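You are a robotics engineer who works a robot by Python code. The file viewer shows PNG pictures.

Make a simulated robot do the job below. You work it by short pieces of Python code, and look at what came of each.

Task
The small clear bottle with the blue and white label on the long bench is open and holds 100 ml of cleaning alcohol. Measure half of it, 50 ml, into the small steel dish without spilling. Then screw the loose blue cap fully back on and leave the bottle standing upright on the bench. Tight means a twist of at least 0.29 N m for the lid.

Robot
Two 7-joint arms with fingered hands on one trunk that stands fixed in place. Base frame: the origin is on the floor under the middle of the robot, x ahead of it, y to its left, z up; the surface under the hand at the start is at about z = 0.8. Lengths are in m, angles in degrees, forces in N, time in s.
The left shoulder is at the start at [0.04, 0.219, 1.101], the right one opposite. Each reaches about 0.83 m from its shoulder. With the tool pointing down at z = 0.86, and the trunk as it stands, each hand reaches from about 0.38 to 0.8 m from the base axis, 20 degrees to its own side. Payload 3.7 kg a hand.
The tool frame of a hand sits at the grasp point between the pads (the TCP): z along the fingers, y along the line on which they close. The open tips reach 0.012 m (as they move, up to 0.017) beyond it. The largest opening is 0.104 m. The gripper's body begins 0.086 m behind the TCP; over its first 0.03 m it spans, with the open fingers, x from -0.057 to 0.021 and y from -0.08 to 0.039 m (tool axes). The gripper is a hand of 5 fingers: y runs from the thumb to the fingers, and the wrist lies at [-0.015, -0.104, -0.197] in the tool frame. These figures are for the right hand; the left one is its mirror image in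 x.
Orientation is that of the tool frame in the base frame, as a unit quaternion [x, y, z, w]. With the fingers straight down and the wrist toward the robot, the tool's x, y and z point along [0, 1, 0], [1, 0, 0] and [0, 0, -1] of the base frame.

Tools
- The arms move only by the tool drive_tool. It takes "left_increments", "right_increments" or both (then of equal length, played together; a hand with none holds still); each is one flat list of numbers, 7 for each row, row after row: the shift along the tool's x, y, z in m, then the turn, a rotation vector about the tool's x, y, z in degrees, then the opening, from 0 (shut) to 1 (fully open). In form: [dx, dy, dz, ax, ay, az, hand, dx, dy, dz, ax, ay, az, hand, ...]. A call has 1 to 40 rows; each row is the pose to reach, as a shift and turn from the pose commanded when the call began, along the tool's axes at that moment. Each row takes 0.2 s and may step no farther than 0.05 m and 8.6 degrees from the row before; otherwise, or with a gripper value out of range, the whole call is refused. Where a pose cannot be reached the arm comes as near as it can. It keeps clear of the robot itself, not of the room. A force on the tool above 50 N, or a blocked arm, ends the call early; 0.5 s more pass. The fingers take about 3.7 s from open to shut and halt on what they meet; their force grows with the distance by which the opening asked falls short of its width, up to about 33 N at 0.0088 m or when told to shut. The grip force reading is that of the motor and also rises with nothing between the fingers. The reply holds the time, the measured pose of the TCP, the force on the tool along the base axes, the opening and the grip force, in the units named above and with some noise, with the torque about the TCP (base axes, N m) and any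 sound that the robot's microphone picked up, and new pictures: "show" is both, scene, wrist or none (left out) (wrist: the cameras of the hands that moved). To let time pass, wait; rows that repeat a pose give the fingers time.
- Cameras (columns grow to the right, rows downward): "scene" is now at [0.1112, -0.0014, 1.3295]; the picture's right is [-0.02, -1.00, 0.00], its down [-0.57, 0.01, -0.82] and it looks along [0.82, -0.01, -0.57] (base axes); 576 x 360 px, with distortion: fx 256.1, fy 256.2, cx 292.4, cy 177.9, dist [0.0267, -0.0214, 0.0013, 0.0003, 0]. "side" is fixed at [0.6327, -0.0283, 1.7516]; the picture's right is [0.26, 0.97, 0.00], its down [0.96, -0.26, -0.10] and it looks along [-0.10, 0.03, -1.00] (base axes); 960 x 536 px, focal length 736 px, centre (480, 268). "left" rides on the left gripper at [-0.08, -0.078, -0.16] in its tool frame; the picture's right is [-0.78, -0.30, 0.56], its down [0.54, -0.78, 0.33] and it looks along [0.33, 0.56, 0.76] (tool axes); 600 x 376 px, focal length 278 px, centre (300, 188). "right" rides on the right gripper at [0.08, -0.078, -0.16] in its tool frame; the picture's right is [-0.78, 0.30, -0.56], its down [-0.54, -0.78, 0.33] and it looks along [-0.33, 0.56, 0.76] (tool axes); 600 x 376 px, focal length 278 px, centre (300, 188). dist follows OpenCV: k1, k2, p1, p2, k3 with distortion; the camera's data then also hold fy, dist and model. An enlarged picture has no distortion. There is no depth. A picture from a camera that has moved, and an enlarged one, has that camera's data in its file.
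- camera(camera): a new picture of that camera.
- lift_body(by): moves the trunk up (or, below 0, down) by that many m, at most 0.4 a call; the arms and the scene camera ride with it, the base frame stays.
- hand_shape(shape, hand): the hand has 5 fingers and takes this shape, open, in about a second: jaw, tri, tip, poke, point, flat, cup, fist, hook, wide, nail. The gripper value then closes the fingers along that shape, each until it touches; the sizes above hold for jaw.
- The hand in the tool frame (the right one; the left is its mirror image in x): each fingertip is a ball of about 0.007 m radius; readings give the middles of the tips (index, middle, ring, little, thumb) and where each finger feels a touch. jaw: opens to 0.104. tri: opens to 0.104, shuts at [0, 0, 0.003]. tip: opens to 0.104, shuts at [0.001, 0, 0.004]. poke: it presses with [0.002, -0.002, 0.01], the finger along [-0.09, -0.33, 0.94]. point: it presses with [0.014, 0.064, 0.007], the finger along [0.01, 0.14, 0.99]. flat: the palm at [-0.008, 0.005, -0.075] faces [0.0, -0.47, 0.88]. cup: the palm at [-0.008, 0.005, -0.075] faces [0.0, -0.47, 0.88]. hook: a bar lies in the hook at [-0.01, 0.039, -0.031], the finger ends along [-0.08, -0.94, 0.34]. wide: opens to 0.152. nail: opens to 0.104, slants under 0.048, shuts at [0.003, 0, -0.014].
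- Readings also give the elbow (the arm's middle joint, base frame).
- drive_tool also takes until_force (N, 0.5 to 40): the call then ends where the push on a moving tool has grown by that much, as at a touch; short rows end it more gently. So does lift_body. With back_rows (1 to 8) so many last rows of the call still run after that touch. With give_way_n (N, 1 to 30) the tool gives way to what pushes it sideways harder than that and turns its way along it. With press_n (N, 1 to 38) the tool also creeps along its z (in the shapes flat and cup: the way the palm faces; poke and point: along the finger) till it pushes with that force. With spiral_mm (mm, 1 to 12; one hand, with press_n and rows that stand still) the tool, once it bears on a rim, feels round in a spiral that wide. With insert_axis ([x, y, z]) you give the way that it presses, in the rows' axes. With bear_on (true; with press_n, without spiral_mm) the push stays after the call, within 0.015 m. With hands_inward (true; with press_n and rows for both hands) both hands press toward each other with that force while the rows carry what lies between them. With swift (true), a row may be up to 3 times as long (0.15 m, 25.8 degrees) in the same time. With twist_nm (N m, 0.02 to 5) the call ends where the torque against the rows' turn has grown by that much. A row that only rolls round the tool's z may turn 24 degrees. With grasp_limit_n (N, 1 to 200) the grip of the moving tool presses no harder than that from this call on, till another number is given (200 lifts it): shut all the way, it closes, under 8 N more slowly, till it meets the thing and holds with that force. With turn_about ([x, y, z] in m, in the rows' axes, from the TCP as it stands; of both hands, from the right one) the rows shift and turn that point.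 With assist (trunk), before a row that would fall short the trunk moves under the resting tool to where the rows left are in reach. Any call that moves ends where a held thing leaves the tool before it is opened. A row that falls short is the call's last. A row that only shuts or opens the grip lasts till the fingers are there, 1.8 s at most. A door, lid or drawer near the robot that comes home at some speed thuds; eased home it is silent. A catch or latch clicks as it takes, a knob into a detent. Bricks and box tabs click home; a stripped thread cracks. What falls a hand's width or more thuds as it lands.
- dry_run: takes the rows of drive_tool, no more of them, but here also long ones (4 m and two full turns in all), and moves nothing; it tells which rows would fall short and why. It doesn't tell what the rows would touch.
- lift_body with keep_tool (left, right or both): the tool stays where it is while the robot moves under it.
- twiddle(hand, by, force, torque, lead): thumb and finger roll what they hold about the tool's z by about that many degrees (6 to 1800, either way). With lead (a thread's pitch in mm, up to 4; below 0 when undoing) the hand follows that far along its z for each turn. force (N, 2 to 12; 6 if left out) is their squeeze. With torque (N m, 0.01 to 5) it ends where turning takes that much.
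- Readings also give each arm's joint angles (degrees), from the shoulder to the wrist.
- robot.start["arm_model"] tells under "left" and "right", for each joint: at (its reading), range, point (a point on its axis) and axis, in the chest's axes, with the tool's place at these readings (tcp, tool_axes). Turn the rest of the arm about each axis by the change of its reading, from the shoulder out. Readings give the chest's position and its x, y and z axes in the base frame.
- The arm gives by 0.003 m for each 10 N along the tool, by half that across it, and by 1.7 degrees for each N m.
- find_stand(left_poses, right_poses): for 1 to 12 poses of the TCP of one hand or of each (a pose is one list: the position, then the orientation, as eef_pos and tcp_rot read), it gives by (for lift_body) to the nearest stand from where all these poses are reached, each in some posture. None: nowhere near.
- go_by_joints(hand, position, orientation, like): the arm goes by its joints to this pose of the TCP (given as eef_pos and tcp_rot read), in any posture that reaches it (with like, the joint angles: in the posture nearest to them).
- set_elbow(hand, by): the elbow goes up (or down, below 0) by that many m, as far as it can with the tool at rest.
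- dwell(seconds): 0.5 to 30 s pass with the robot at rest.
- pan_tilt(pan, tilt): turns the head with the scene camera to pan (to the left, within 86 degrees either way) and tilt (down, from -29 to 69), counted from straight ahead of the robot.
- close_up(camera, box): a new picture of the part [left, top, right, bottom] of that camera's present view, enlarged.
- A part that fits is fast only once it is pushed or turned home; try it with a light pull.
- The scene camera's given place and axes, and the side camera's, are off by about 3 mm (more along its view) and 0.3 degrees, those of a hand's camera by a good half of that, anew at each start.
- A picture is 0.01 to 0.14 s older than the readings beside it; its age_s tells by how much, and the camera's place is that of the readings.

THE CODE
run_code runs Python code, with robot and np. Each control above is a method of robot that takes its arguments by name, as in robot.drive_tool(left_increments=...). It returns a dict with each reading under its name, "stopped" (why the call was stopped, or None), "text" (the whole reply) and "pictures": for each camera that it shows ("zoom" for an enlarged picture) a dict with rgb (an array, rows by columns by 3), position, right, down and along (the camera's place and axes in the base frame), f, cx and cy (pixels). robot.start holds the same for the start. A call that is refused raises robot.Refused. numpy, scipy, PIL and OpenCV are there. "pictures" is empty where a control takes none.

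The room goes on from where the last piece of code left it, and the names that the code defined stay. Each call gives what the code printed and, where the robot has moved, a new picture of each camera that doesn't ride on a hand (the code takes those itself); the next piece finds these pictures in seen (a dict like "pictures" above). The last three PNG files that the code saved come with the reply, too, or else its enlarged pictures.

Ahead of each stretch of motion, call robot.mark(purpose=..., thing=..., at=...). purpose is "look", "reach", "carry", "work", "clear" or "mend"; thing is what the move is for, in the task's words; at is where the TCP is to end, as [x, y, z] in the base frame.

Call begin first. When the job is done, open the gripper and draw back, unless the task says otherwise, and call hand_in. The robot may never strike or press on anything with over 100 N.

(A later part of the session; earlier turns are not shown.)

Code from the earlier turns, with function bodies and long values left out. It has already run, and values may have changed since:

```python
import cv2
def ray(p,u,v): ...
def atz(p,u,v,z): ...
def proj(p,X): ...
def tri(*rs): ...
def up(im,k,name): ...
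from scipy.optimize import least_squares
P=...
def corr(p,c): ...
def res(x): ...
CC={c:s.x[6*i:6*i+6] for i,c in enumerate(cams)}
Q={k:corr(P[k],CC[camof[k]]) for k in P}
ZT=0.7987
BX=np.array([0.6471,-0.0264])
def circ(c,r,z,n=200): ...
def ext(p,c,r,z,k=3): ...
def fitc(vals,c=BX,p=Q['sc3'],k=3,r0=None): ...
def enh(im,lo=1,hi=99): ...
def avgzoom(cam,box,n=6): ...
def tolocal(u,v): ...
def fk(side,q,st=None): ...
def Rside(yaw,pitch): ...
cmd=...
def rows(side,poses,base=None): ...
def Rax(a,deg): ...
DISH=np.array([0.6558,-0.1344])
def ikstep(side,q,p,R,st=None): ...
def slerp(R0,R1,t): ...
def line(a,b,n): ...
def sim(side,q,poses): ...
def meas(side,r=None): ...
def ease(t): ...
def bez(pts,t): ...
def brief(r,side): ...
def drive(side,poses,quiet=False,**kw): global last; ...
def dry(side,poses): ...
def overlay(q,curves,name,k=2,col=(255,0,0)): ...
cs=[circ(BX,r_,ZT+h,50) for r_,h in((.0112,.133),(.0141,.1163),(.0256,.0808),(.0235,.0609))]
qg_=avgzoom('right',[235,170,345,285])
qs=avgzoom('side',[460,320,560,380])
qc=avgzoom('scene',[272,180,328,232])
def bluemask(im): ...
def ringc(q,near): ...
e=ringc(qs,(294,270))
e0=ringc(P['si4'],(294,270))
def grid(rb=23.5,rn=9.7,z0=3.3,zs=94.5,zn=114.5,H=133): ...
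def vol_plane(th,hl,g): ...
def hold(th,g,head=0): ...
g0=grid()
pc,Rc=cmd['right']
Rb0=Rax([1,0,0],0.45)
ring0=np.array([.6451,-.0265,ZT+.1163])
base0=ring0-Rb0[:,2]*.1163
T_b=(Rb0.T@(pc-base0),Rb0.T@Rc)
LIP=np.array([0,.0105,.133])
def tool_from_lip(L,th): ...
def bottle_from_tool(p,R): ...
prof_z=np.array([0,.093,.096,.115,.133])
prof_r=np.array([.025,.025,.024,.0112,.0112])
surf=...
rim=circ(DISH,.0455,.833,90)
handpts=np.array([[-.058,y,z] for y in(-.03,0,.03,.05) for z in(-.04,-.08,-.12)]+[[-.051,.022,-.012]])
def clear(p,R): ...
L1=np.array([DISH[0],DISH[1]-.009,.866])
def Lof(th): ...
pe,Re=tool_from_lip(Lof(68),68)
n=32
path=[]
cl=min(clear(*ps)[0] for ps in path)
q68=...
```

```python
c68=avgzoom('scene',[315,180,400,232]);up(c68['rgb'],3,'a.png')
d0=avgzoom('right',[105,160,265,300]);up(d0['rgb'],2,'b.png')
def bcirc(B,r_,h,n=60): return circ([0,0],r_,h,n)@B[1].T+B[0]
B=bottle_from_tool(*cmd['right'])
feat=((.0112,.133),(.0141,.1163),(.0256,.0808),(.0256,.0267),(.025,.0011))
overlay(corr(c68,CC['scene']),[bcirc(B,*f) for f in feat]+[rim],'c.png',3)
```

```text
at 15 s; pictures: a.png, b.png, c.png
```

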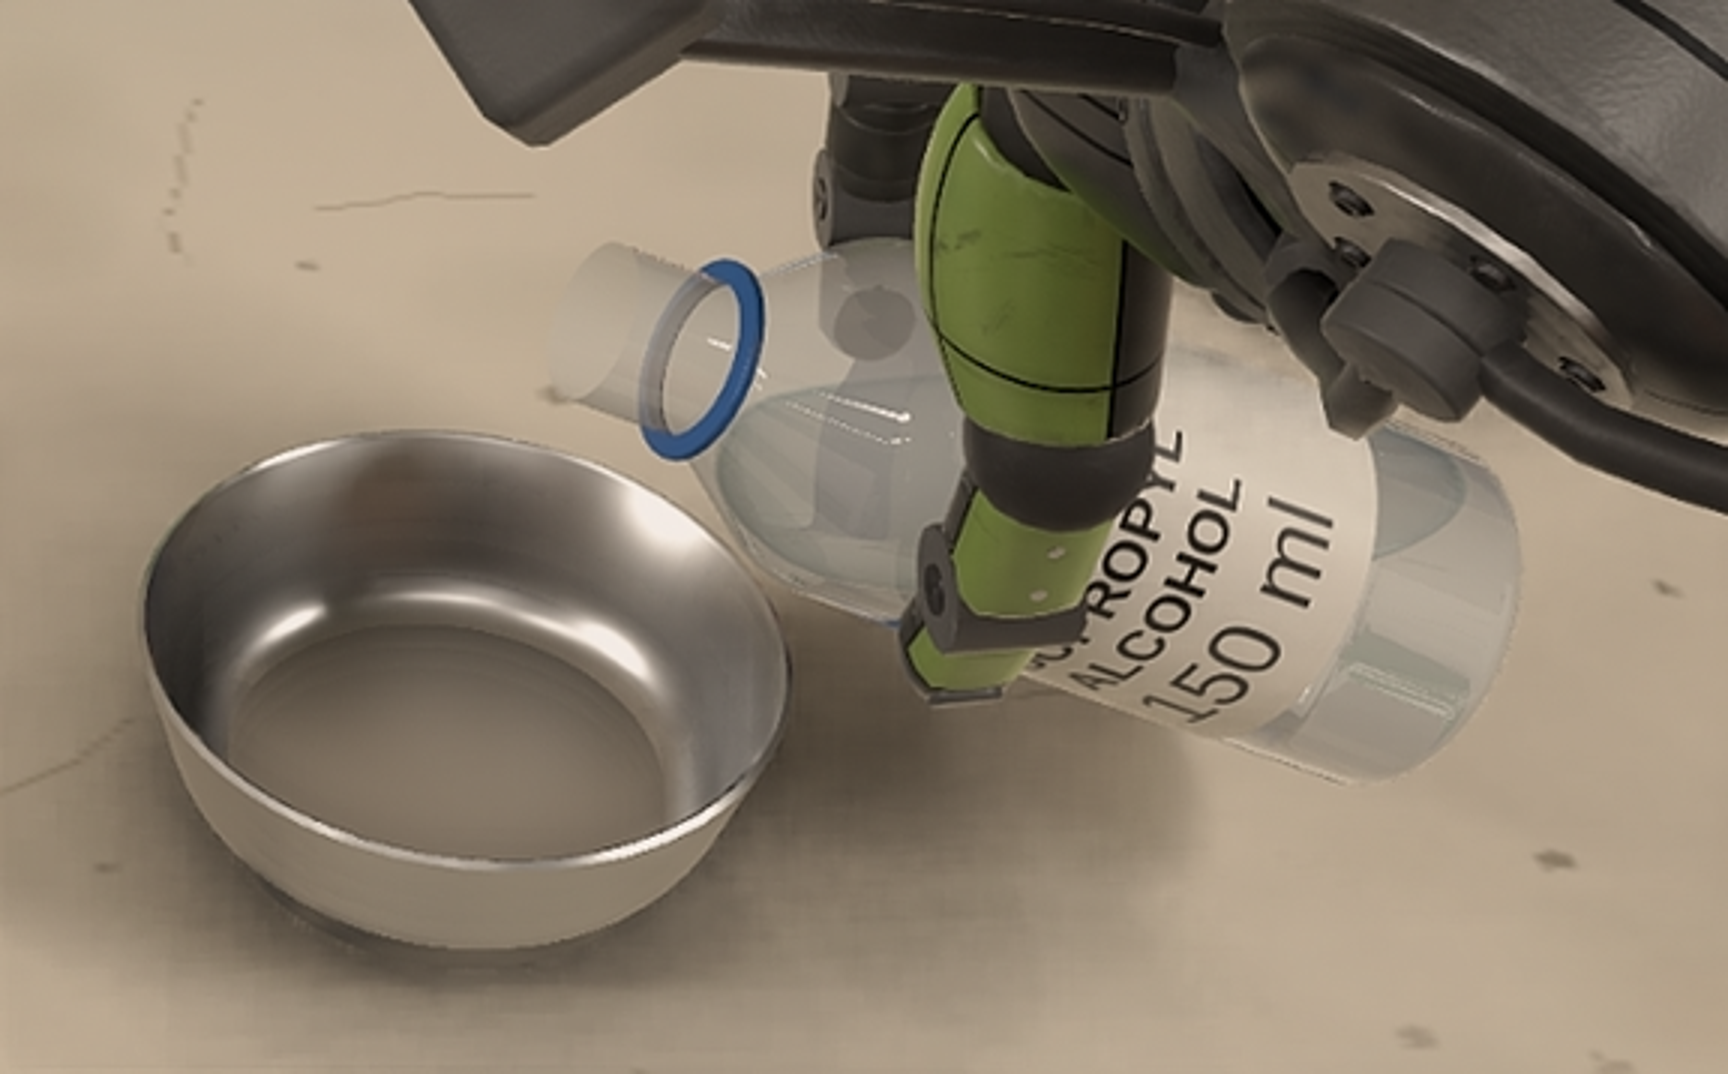

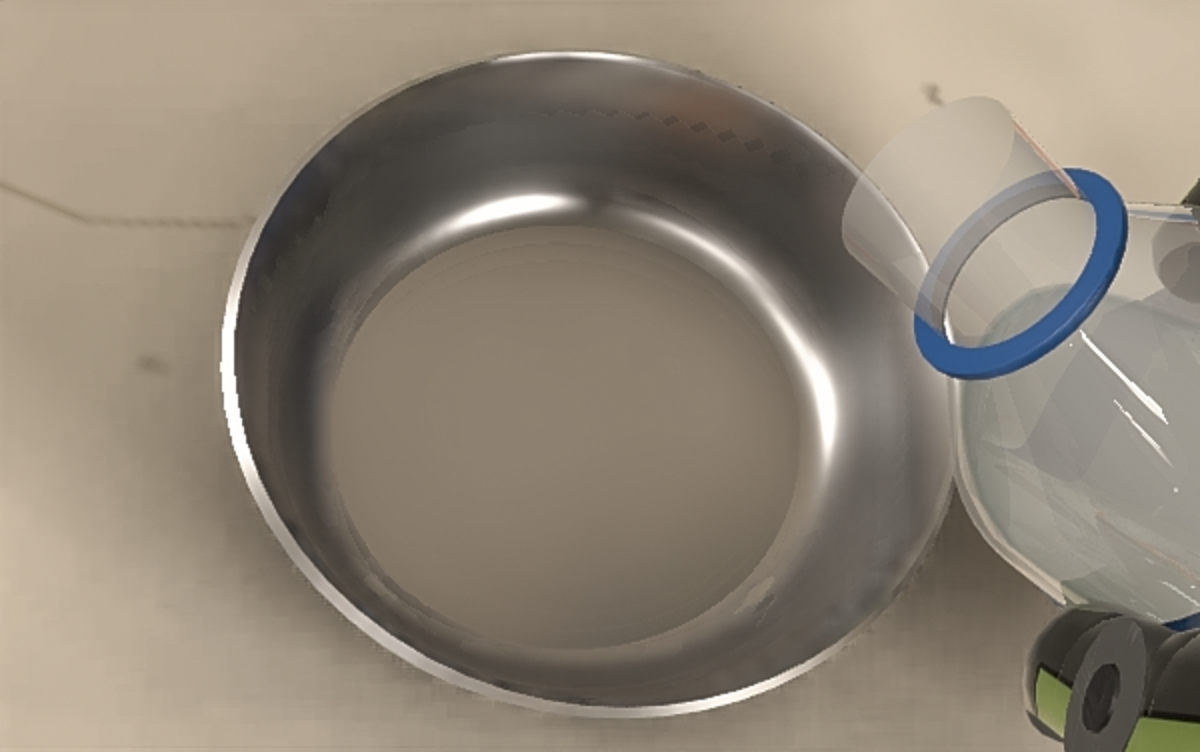

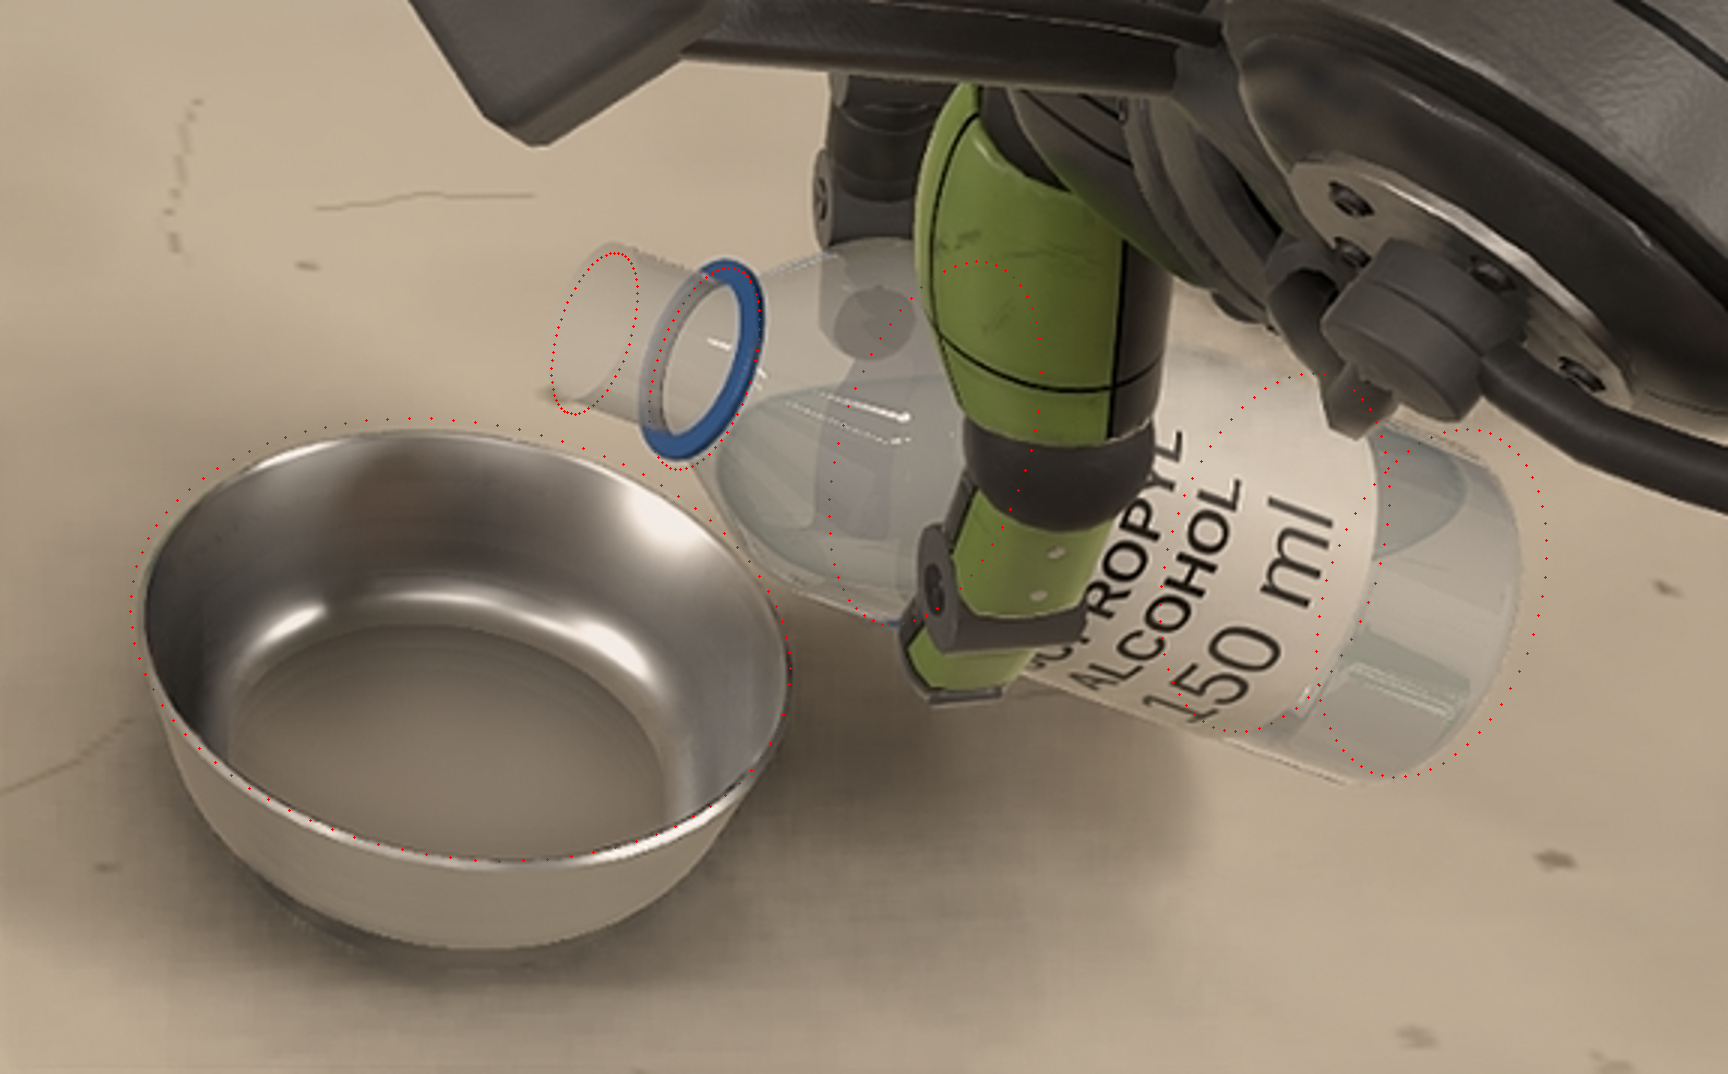

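```python
def Bof(x): # x: ring centre(3), tilt, sideways lean
    Rb=Rax([0,0,1],x[4])@Rax([-1,0,0],x[3]);return np.array(x[:3])-Rb[:,2]*.1163,Rb
def cdist(uv,pts):
    a=uv[:-1];b=uv[1:];d=b-a;pts=np.array(pts,float)
    t=np.clip(((pts[:,None]-a)*d).sum(2)/((d*d).sum(1)+1e-12),0,1)
    v=pts[:,None]-(a+t[...,None]*d);D=np.linalg.norm(v,axis=2);i=D.argmin(1);k=np.arange(len(pts))
    return D[k,i]*np.sign(d[i,0]*v[k,i,1]-d[i,1]*v[k,i,0])
def liqcurve(B,hl,g):
    z,r,_,_=g;z=z[::3];r=r[::3];th=np.arccos(B[1][2,2]);y=-(hl-z*np.cos(th))/np.sin(th);ok=np.abs(y)<r
    x=np.sqrt(r[ok]**2-y[ok]**2);a=np.stack([x,y[ok],z[ok]],1);b=a[::-1]*[-1,1,1]
    return np.concatenate([a,b,a[:1]])/1e3@B[1].T+B[0]
def ringsil(B,q):
    X=np.concatenate([bcirc(B,r_,h,90) for r_,h in((.0137,.1152),(.0141,.1156),(.0141,.117),(.0137,.1174))]);uv=proj(q,X)
    from scipy.spatial import ConvexHull
    h=uv[ConvexHull(uv).vertices];return np.concatenate([h,h[:1]])
def bodysil(B,q,r_=.025):
    X=np.concatenate([bcirc(B,r_,h,120) for h in(.0035,.093)]);uv=proj(q,X)
    from scipy.spatial import ConvexHull
    h=uv[ConvexHull(uv).vertices];return np.concatenate([h,h[:1]])
def curve(kind,B,q,hl,g):
    if kind=='ring':return ringsil(B,q)
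    if kind=='body':return bodysil(B,q)
    if kind=='lsil':return bodysil(B,q,.0256)
    if kind=='liq':return proj(q,liqcurve(B,hl,g))
    return proj(q,bcirc(B,*{'ltop':(.0256,.0808),'lbot':(.0256,.0267),'mouth':(.0112,.133)}[kind],120))
def fitB(views,x0,g,verbose=True):
    def f(x,det=False):
        B=Bof(x);out=[]
        for i,(q,k,o) in enumerate(views):
            q=dict(q);sh=x[6+3*i:9+3*i];q['position']=q['position']+sh;out+=list(sh/.001)
            mm=np.linalg.norm(q['position']-x[:3])/q['f']*1e3
            for kind,pts in o.items():
                e=cdist(curve(kind,B,q,x[5],g),np.array(pts)/k)*mm;out+=list(e/.3)
                if det:print(i,kind,e.round(1))
        return np.array(out)
    xs=np.array([1e-3]*3+[1,1,1]+[1e-3]*3*len(views));xx=np.array(list(x0)+[0]*3*len(views),float)
    s=least_squares(lambda u:f(xx+(u-1)*xs),np.ones(len(xx)),diff_step=2e-2);x=xx+(s.x-1)*xs
    if verbose:f(x,True)
    B=Bof(x);print('x',x,'cost',round(s.cost,1),'vol',vol_plane(x[3],x[5],g),'lip',B[0]+B[1]@LIP)
    return x
v68=[(corr(c68,CC['scene']),3,{'ring':[(728,258),(755,280),(765,320),(755,375),(722,435),(678,461),(648,447),(639,410),(655,330),(695,275)],
 'lbot':[(1372,450),(1378,500),(1371,565),(1350,630),(1315,688),(1270,722)],'lsil':[(1030,680),(1225,741),(880,623)],'body':[(1340,781),(1400,420),(1470,450)],
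 'liq':[(1380,432),(1430,450),(1460,475),(1465,495),(1450,520),(1415,542),(1378,556),(716,465),(730,430),(770,402),(830,385),(900,377),(725,505),(760,545),(830,573),(900,586)]}),
 (q68,2,{'ring':[(495,140),(540,162),(556,215),(530,295),(470,360),(365,397),(315,380),(296,335),(325,245),(400,172)],
 'ltop':[(840,345),(845,400),(838,470),(815,535),(770,600),(715,650),(660,677),(605,692),(600,288),(540,325),(480,385),(440,460)],
 'liq':[(354,440),(362,500),(390,560),(430,605),(475,640),(390,330),(420,295),(460,280),(530,290),(600,310),(700,352),(800,405)]})]
x68=fitB(v68,list(B[0]+B[1][:,2]*.1163)+[66,0,24.5],g0)
B=Bof(x68)
qq=dict(q68);qq['position']=qq['position']+x68[9:12];overlay(qq,[bcirc(B,*f) for f in feat[:3]]+[liqcurve(B,x68[5],g0)[::3]],'a.png')
```

```text
0 ring [-0.1  0.5  0.2  0.2  0.2  0.2 -0.   0.2  0.2  0.4]
0 lbot [-0.1 -0.2 -0.1  0.2  0.5 -0.1]
0 lsil [-0.3  0.6  0.3]
0 body [ 0.  -0.1  0.3]
0 liq [-0.9 -0.   0.6  0.5  0.1 -0.2 -0.4  0.1 -0.2 -0.8  0.1  0.1  0.4  0.4
 -0.9 -0.5]
1 ring [ 0.3  0.2  0.4  0.1  0.1  0.3 -0.2  0.   0.1  0.4]
1 ltop [-0.  -0.4 -0.1  0.3  0.5  0.6  0.1 -0.2 -0.2  0.1  0.2 -0. ]
1 liq [ 0.2  0.3 -0.4 -0.4 -0.2  0.1  0.6 -0.1 -0.1  0.2  0.2  0.2]
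x [ 0.6536 -0.1618  0.8833 65.7053  0.2991 25.4934 -0.0003 -0.0002  0.0007
  0.0003  0.0002 -0.0006] cost 45.1 vol 100.66924928388586 lip [ 0.6535 -0.1423  0.8806]
at 15 s; pictures: a.png
```

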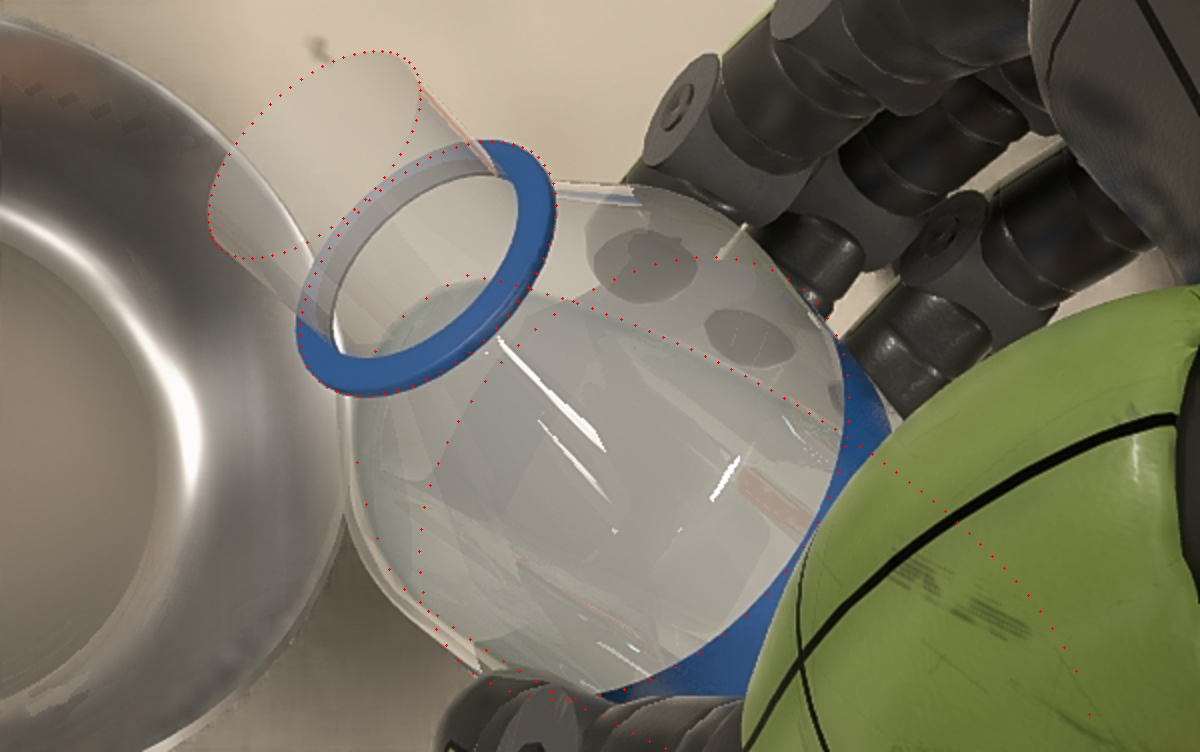

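```python
TH=68.
def Lof(th): return np.array([DISH[0]+np.interp(th,[68,80],[0,.0015]),DISH[1]-.009,np.interp(th,[68,80,90],[.876,.865,.857])])
def tilt(th,n,hold_rows=0):
    global TH
    ths=[TH+(th-TH)*ease(t) for t in np.linspace(0,1,n+1)[1:]]+[th]*hold_rows
    path=[tool_from_lip(Lof(a),a) for a in ths]
    robot.mark(purpose='work',thing='pour 50 ml of alcohol into the small steel dish',at=path[-1][0].tolist())
    r=drive('right',path);TH=th;return r
def looks():
    a=avgzoom('right',[235,170,345,285],3);b=avgzoom('scene',[315,180,400,232],3);c=avgzoom('right',[130,160,310,300],3)
    up(a['rgb'],2,'a.png');up(b['rgb'],3,'b.png');up(c['rgb'],2,'c.png');return a,b,c
if dry('right',[tool_from_lip(Lof(a),a) for a in(74,80,86,92,95)]):
    tilt(81,10);w1=looks()
```

```text
max step 0.002812191713840454 6.000000000000003
every row is in reach
right fingertips at the last pose, as now bent (base frame): [[0.685, -0.19, 0.87], [0.685, -0.205, 0.877], [0.682, -0.218, 0.887], [0.675, -0.228, 0.904], [0.629, -0.196, 0.861]]
t 17.5 stopped None
   right_eef_pos [0.6588, -0.1965, 0.8651]
   right_tcp_rot [0.717, 0.682, 0.0, 0.143]
   right_wrist_force [-0.8, -0.2, -0.8]
   right_wrist_torque [0.02, 0.0, 0.03]
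   right_grip_width 0.0355
   right_gripper_force 20.1
   right_shape jaw
   right_fingertips [[0.0058, 0.0259, 0.0047], [-0.0116, 0.0272, 0.0056], [-0.0273, 0.0248, -0.0002], [-0.0427, 0.0197, -0.0116], [0.001, -0.0309, 0.0027]]
   right_touch [[0.0057, 0.0229, 0.0041], [-0.0109, 0.0219, 0.0034], [-0.0267, 0.0201, 0.0024], None, [0.0015, -0.027, 0.004]]
   right_joint angles [70.1, 32.0, -70.7, 83.7, -152.7, 72.8, -128.3]
   right_elbow [0.3041, -0.3702, 1.0116]
   right joints allow a turn about the tool's z of [90.0, -30.0]
   chest position [0.0032, 0.0014, 1.1003]
   err [-0.5     0.5774 -1.1105] [-0.2315  0.0345  0.0911]
at 18 s; pictures: scene, side, a.png, b.png, c.png
```

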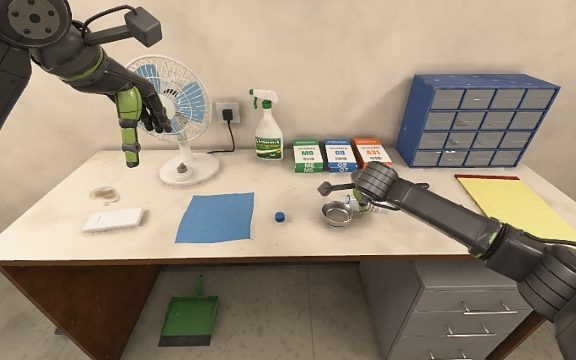

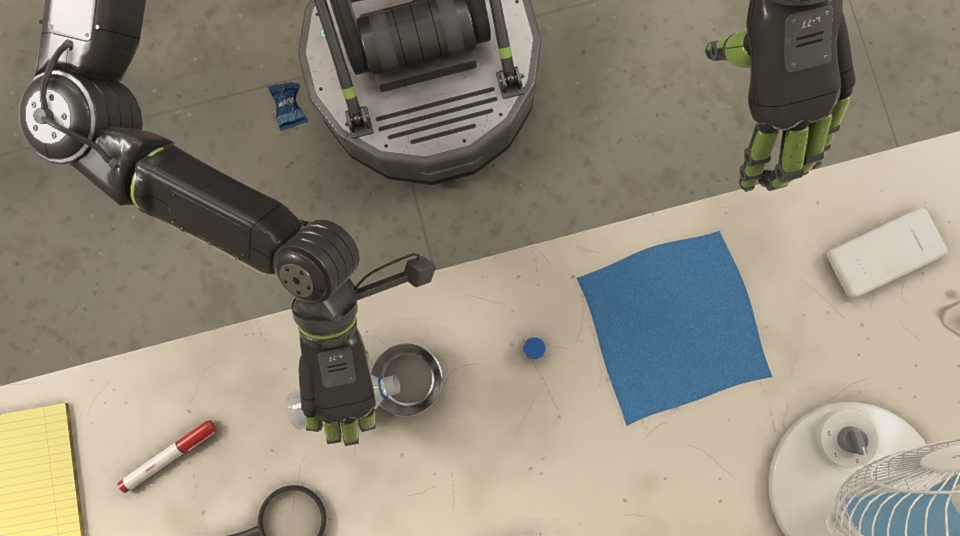

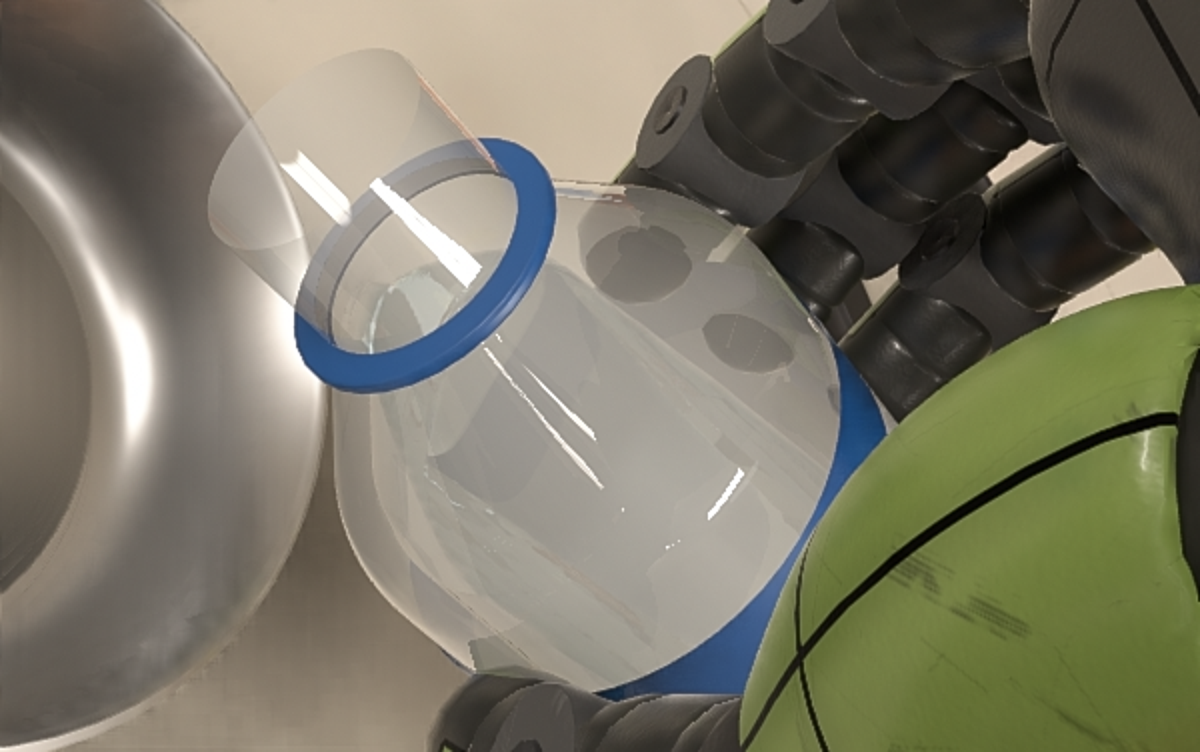

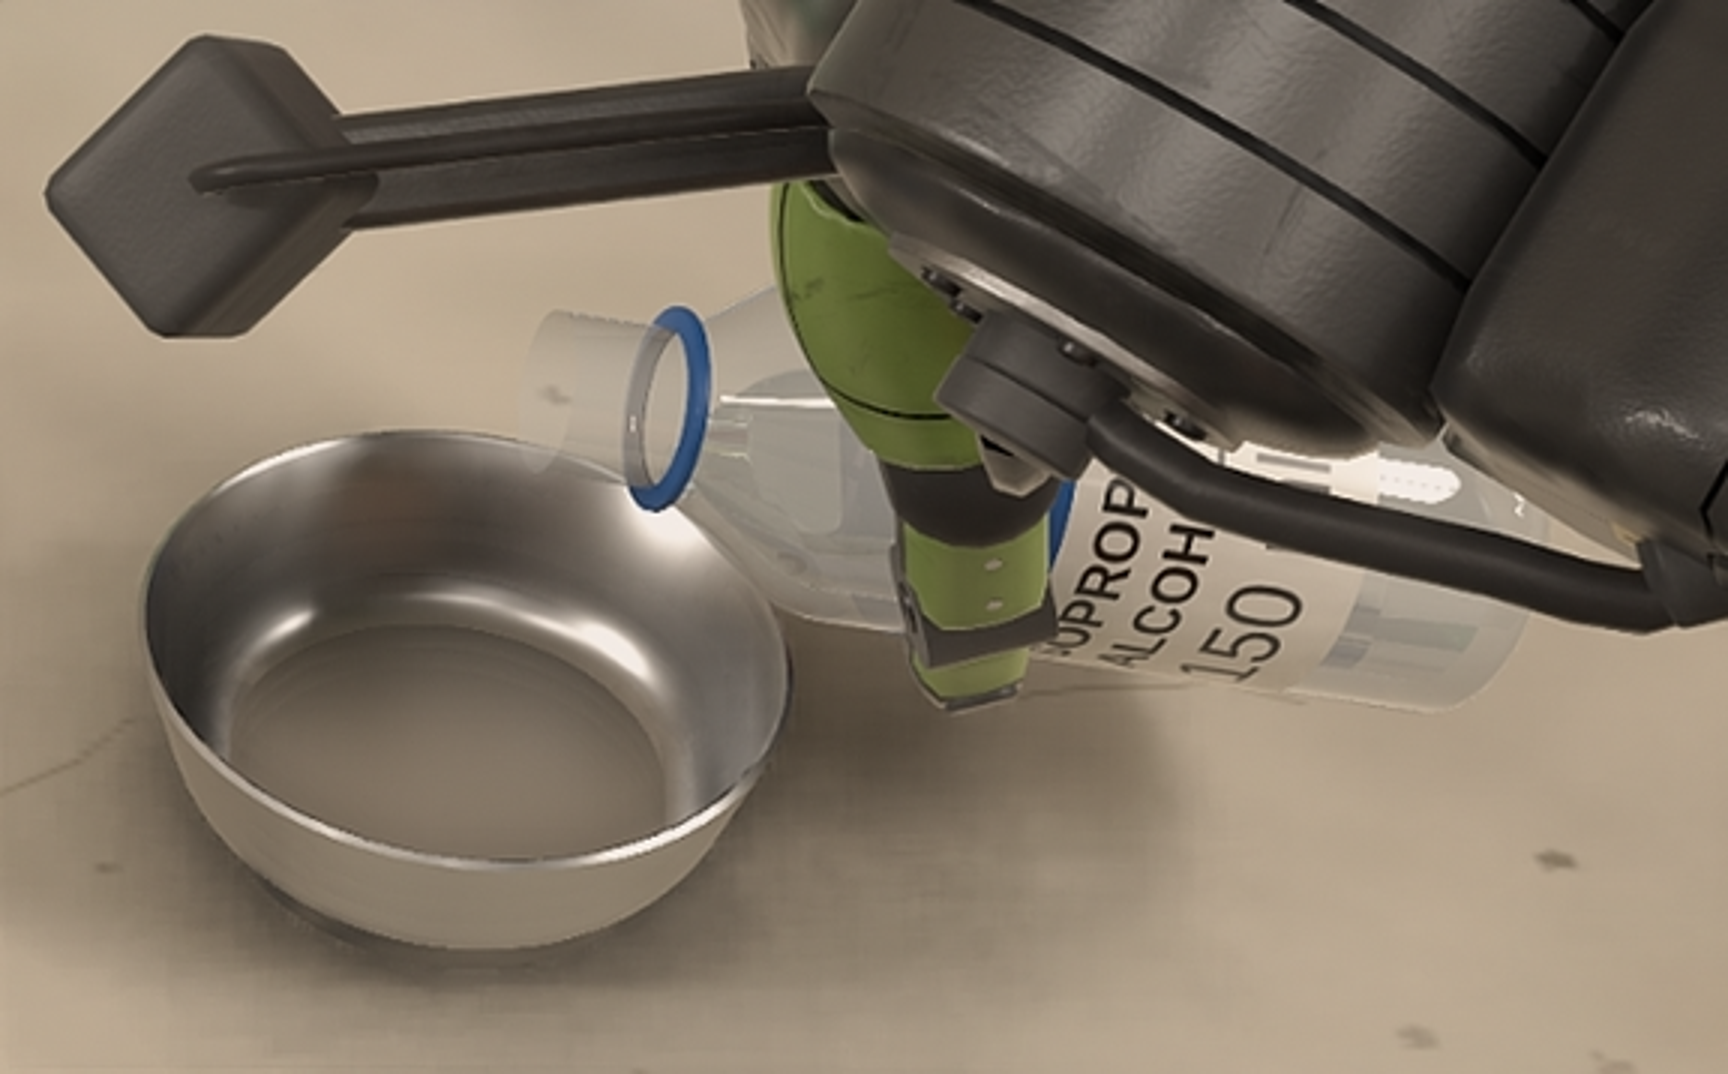

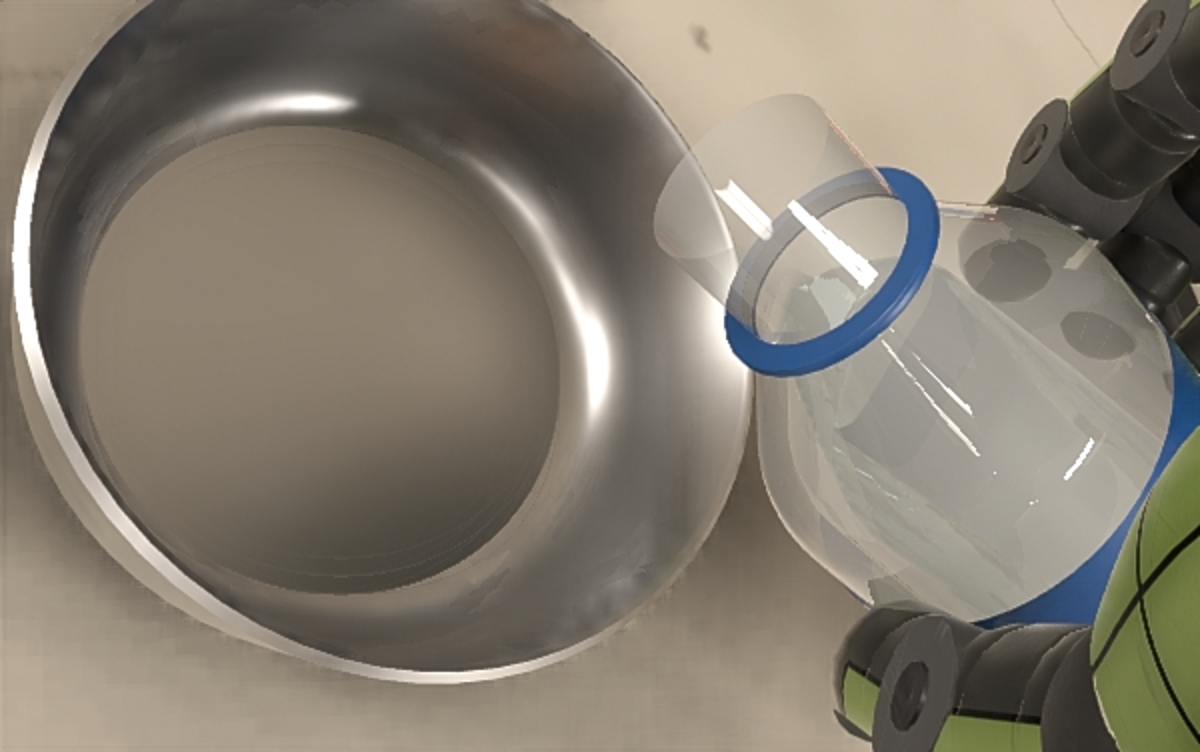

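```python
s81=avgzoom('side',[280,310,460,440],3)
tilt(87.5,16)
w2=looks()
```

```text
t 21.7 stopped None
   right_eef_pos [0.6595, -0.1937, 0.8659]
   right_tcp_rot [0.71, 0.68, -0.035, 0.182]
   right_wrist_force [0.1, -0.5, -0.7]
   right_wrist_torque [-0.02, 0.0, 0.0]
   right_grip_width 0.0356
   right_gripper_force 19.9
   right_shape jaw
   right_fingertips [[0.0058, 0.0259, 0.0047], [-0.0116, 0.0272, 0.0056], [-0.0273, 0.0248, -0.0002], [-0.0427, 0.0197, -0.0116], [0.001, -0.0309, 0.0027]]
   right_touch [[0.0062, 0.0218, 0.0039], [-0.011, 0.0222, 0.0046], [-0.0263, 0.0193, 0.0018], None, [0.0009, -0.0268, 0.0037]]
   right_joint angles [73.2, 30.2, -76.2, 83.0, -154.3, 75.8, -127.9]
   right_elbow [0.3141, -0.3633, 1.0252]
   right joints allow a turn about the tool's z of [90.0, -40.0]
   chest position [0.0029, 0.0004, 1.1]
   err [ 0.2     2.8048 -1.174 ] [ 0.2128 -0.1708 -0.0925]
at 22 s; pictures: scene, side, a.png, b.png, c.png
```

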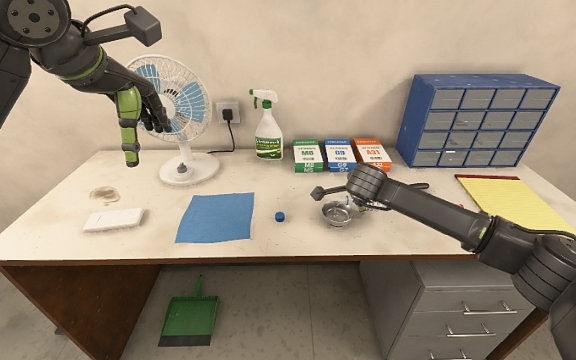

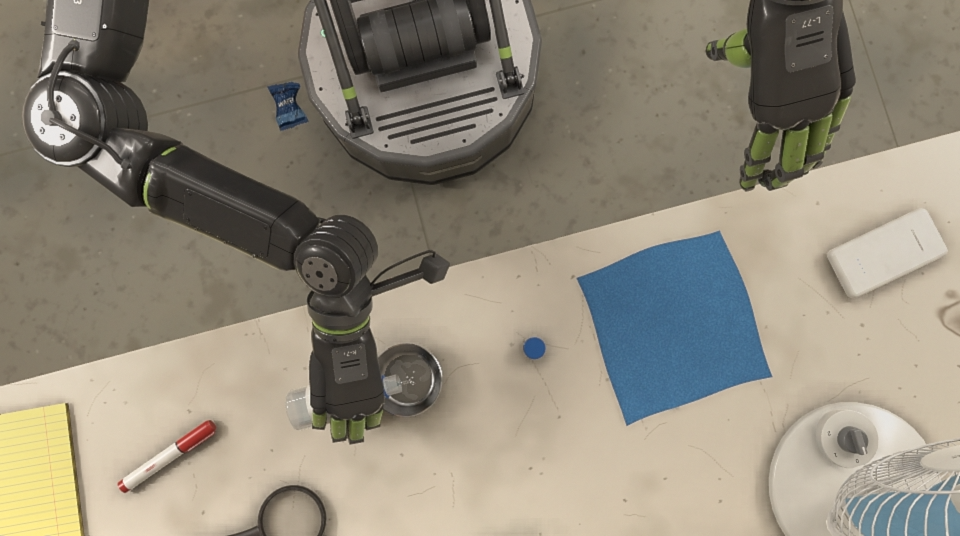

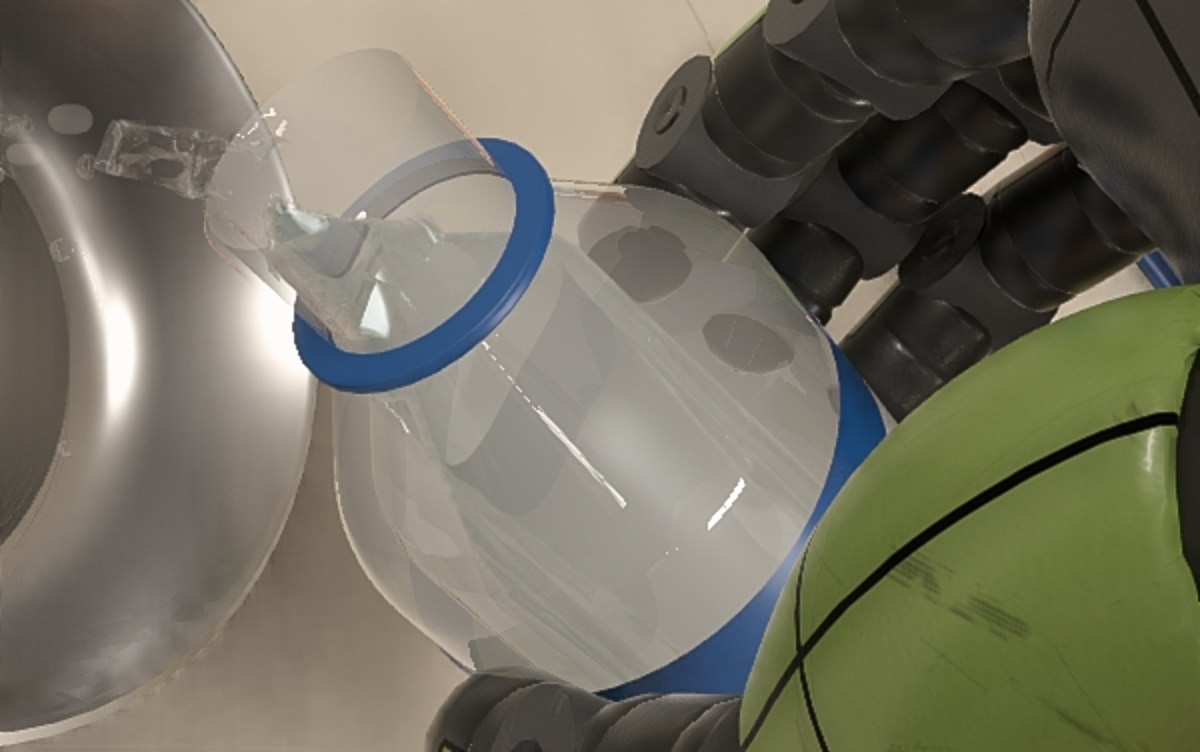

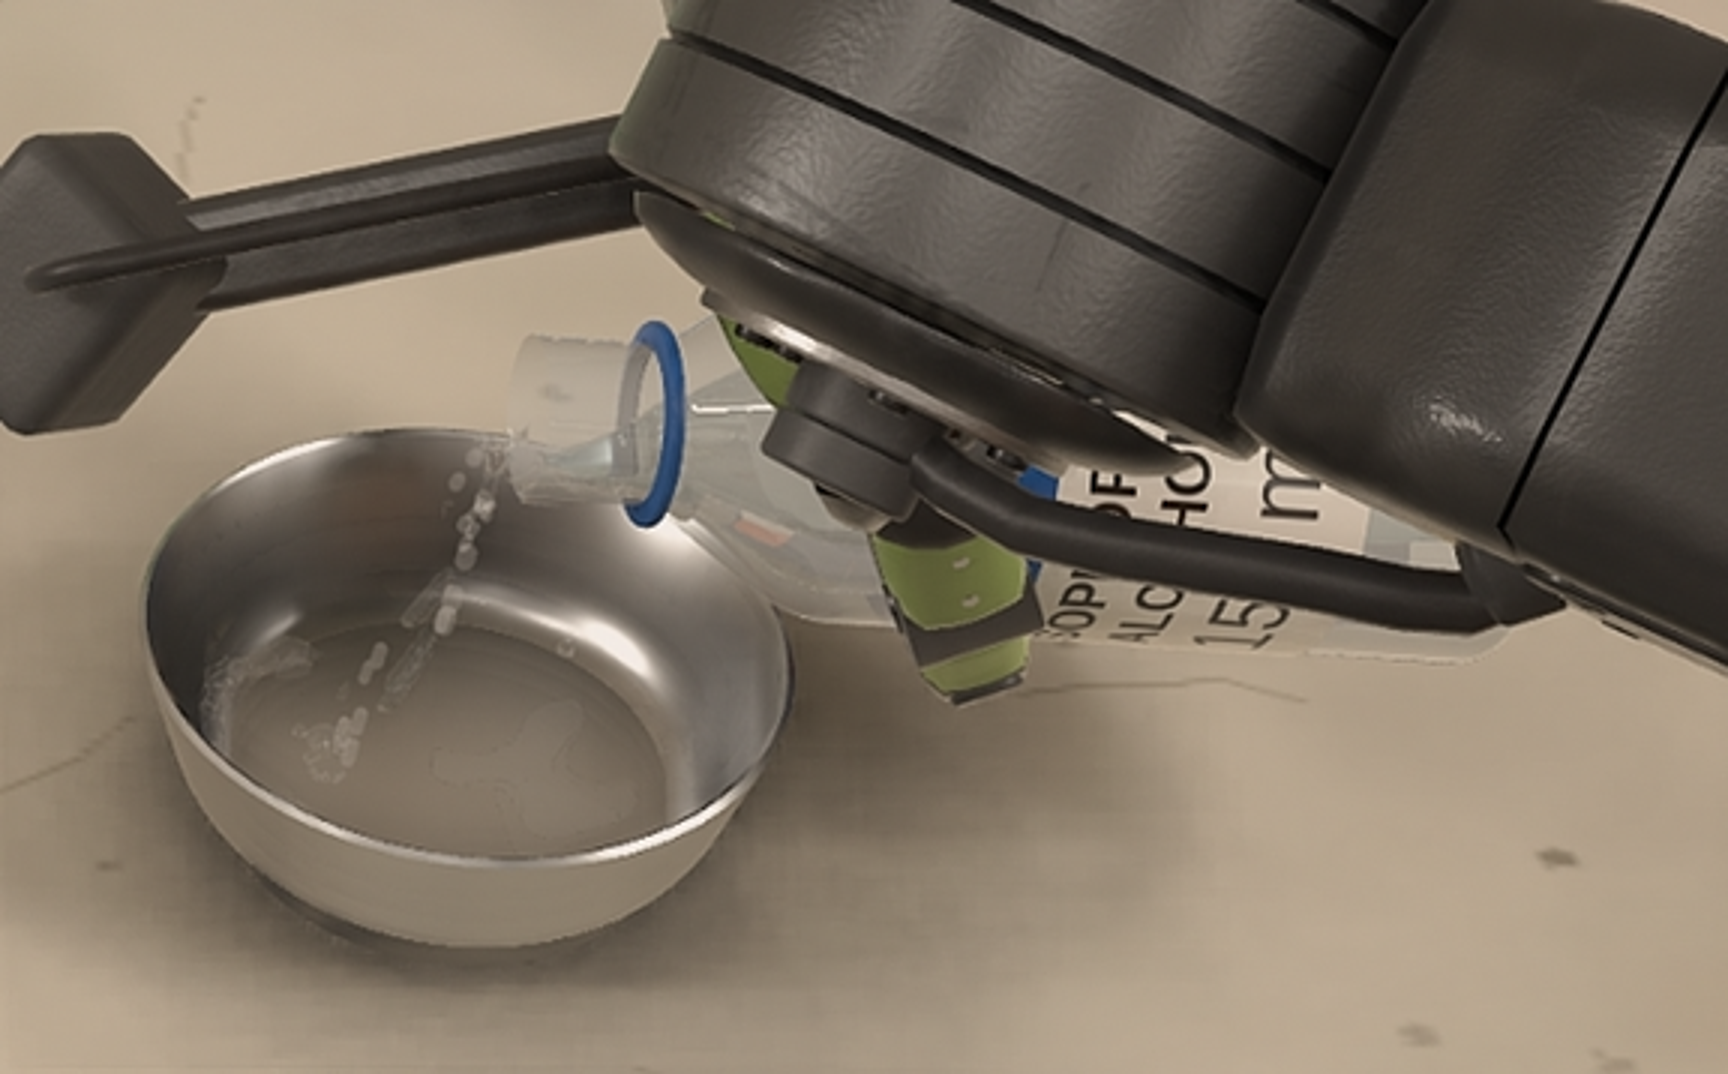

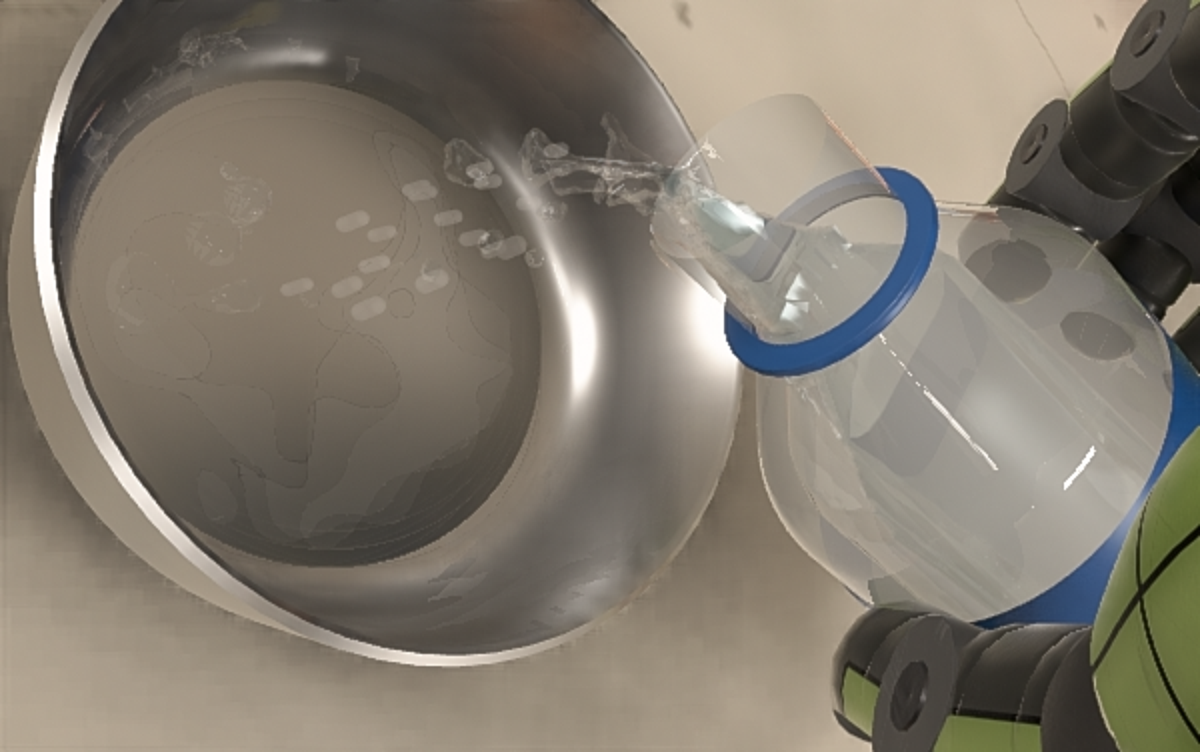

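```python
r=robot.dwell(seconds=3);last=r;brief(r,'right')
def looks():
    a=avgzoom('right',[235,170,345,285],1);b=avgzoom('scene',[315,180,400,232],1);c=avgzoom('right',[125,140,305,290],1)
    up(a['rgb'],2,'a.png');up(b['rgb'],3,'b.png');up(c['rgb'],2,'c.png');return a,b,c
w3=looks()
```

```text
t 28.7 stopped None
   right_eef_pos [0.6596, -0.1941, 0.8661]
   right_tcp_rot [0.709, 0.68, -0.04, 0.184]
   right_wrist_force [-0.2, 0.3, -0.6]
   right_mean force [0.02, -0.13, -0.77]
   right_wrist_torque [0.0, 0.01, 0.0]
   right_grip_width 0.0356
   right_gripper_force 19.8
   right_shape jaw
   right_fingertips [[0.0058, 0.0259, 0.0047], [-0.0116, 0.0272, 0.0056], [-0.0273, 0.0248, -0.0002], [-0.0427, 0.0197, -0.0116], [0.001, -0.0309, 0.0027]]
   right_touch [[0.0057, 0.0228, 0.0038], [-0.0113, 0.0221, 0.0035], [-0.0263, 0.02, 0.0023], None, [0.0015, -0.0275, 0.0034]]
   right_joint angles [73.3, 30.0, -76.3, 82.8, -154.5, 76.1, -128.2]
   right_elbow [0.3146, -0.3596, 1.024]
   chest position [0.0029, 0.0004, 1.1]
at 29 s; pictures: scene, side, a.png, b.png, c.png
```

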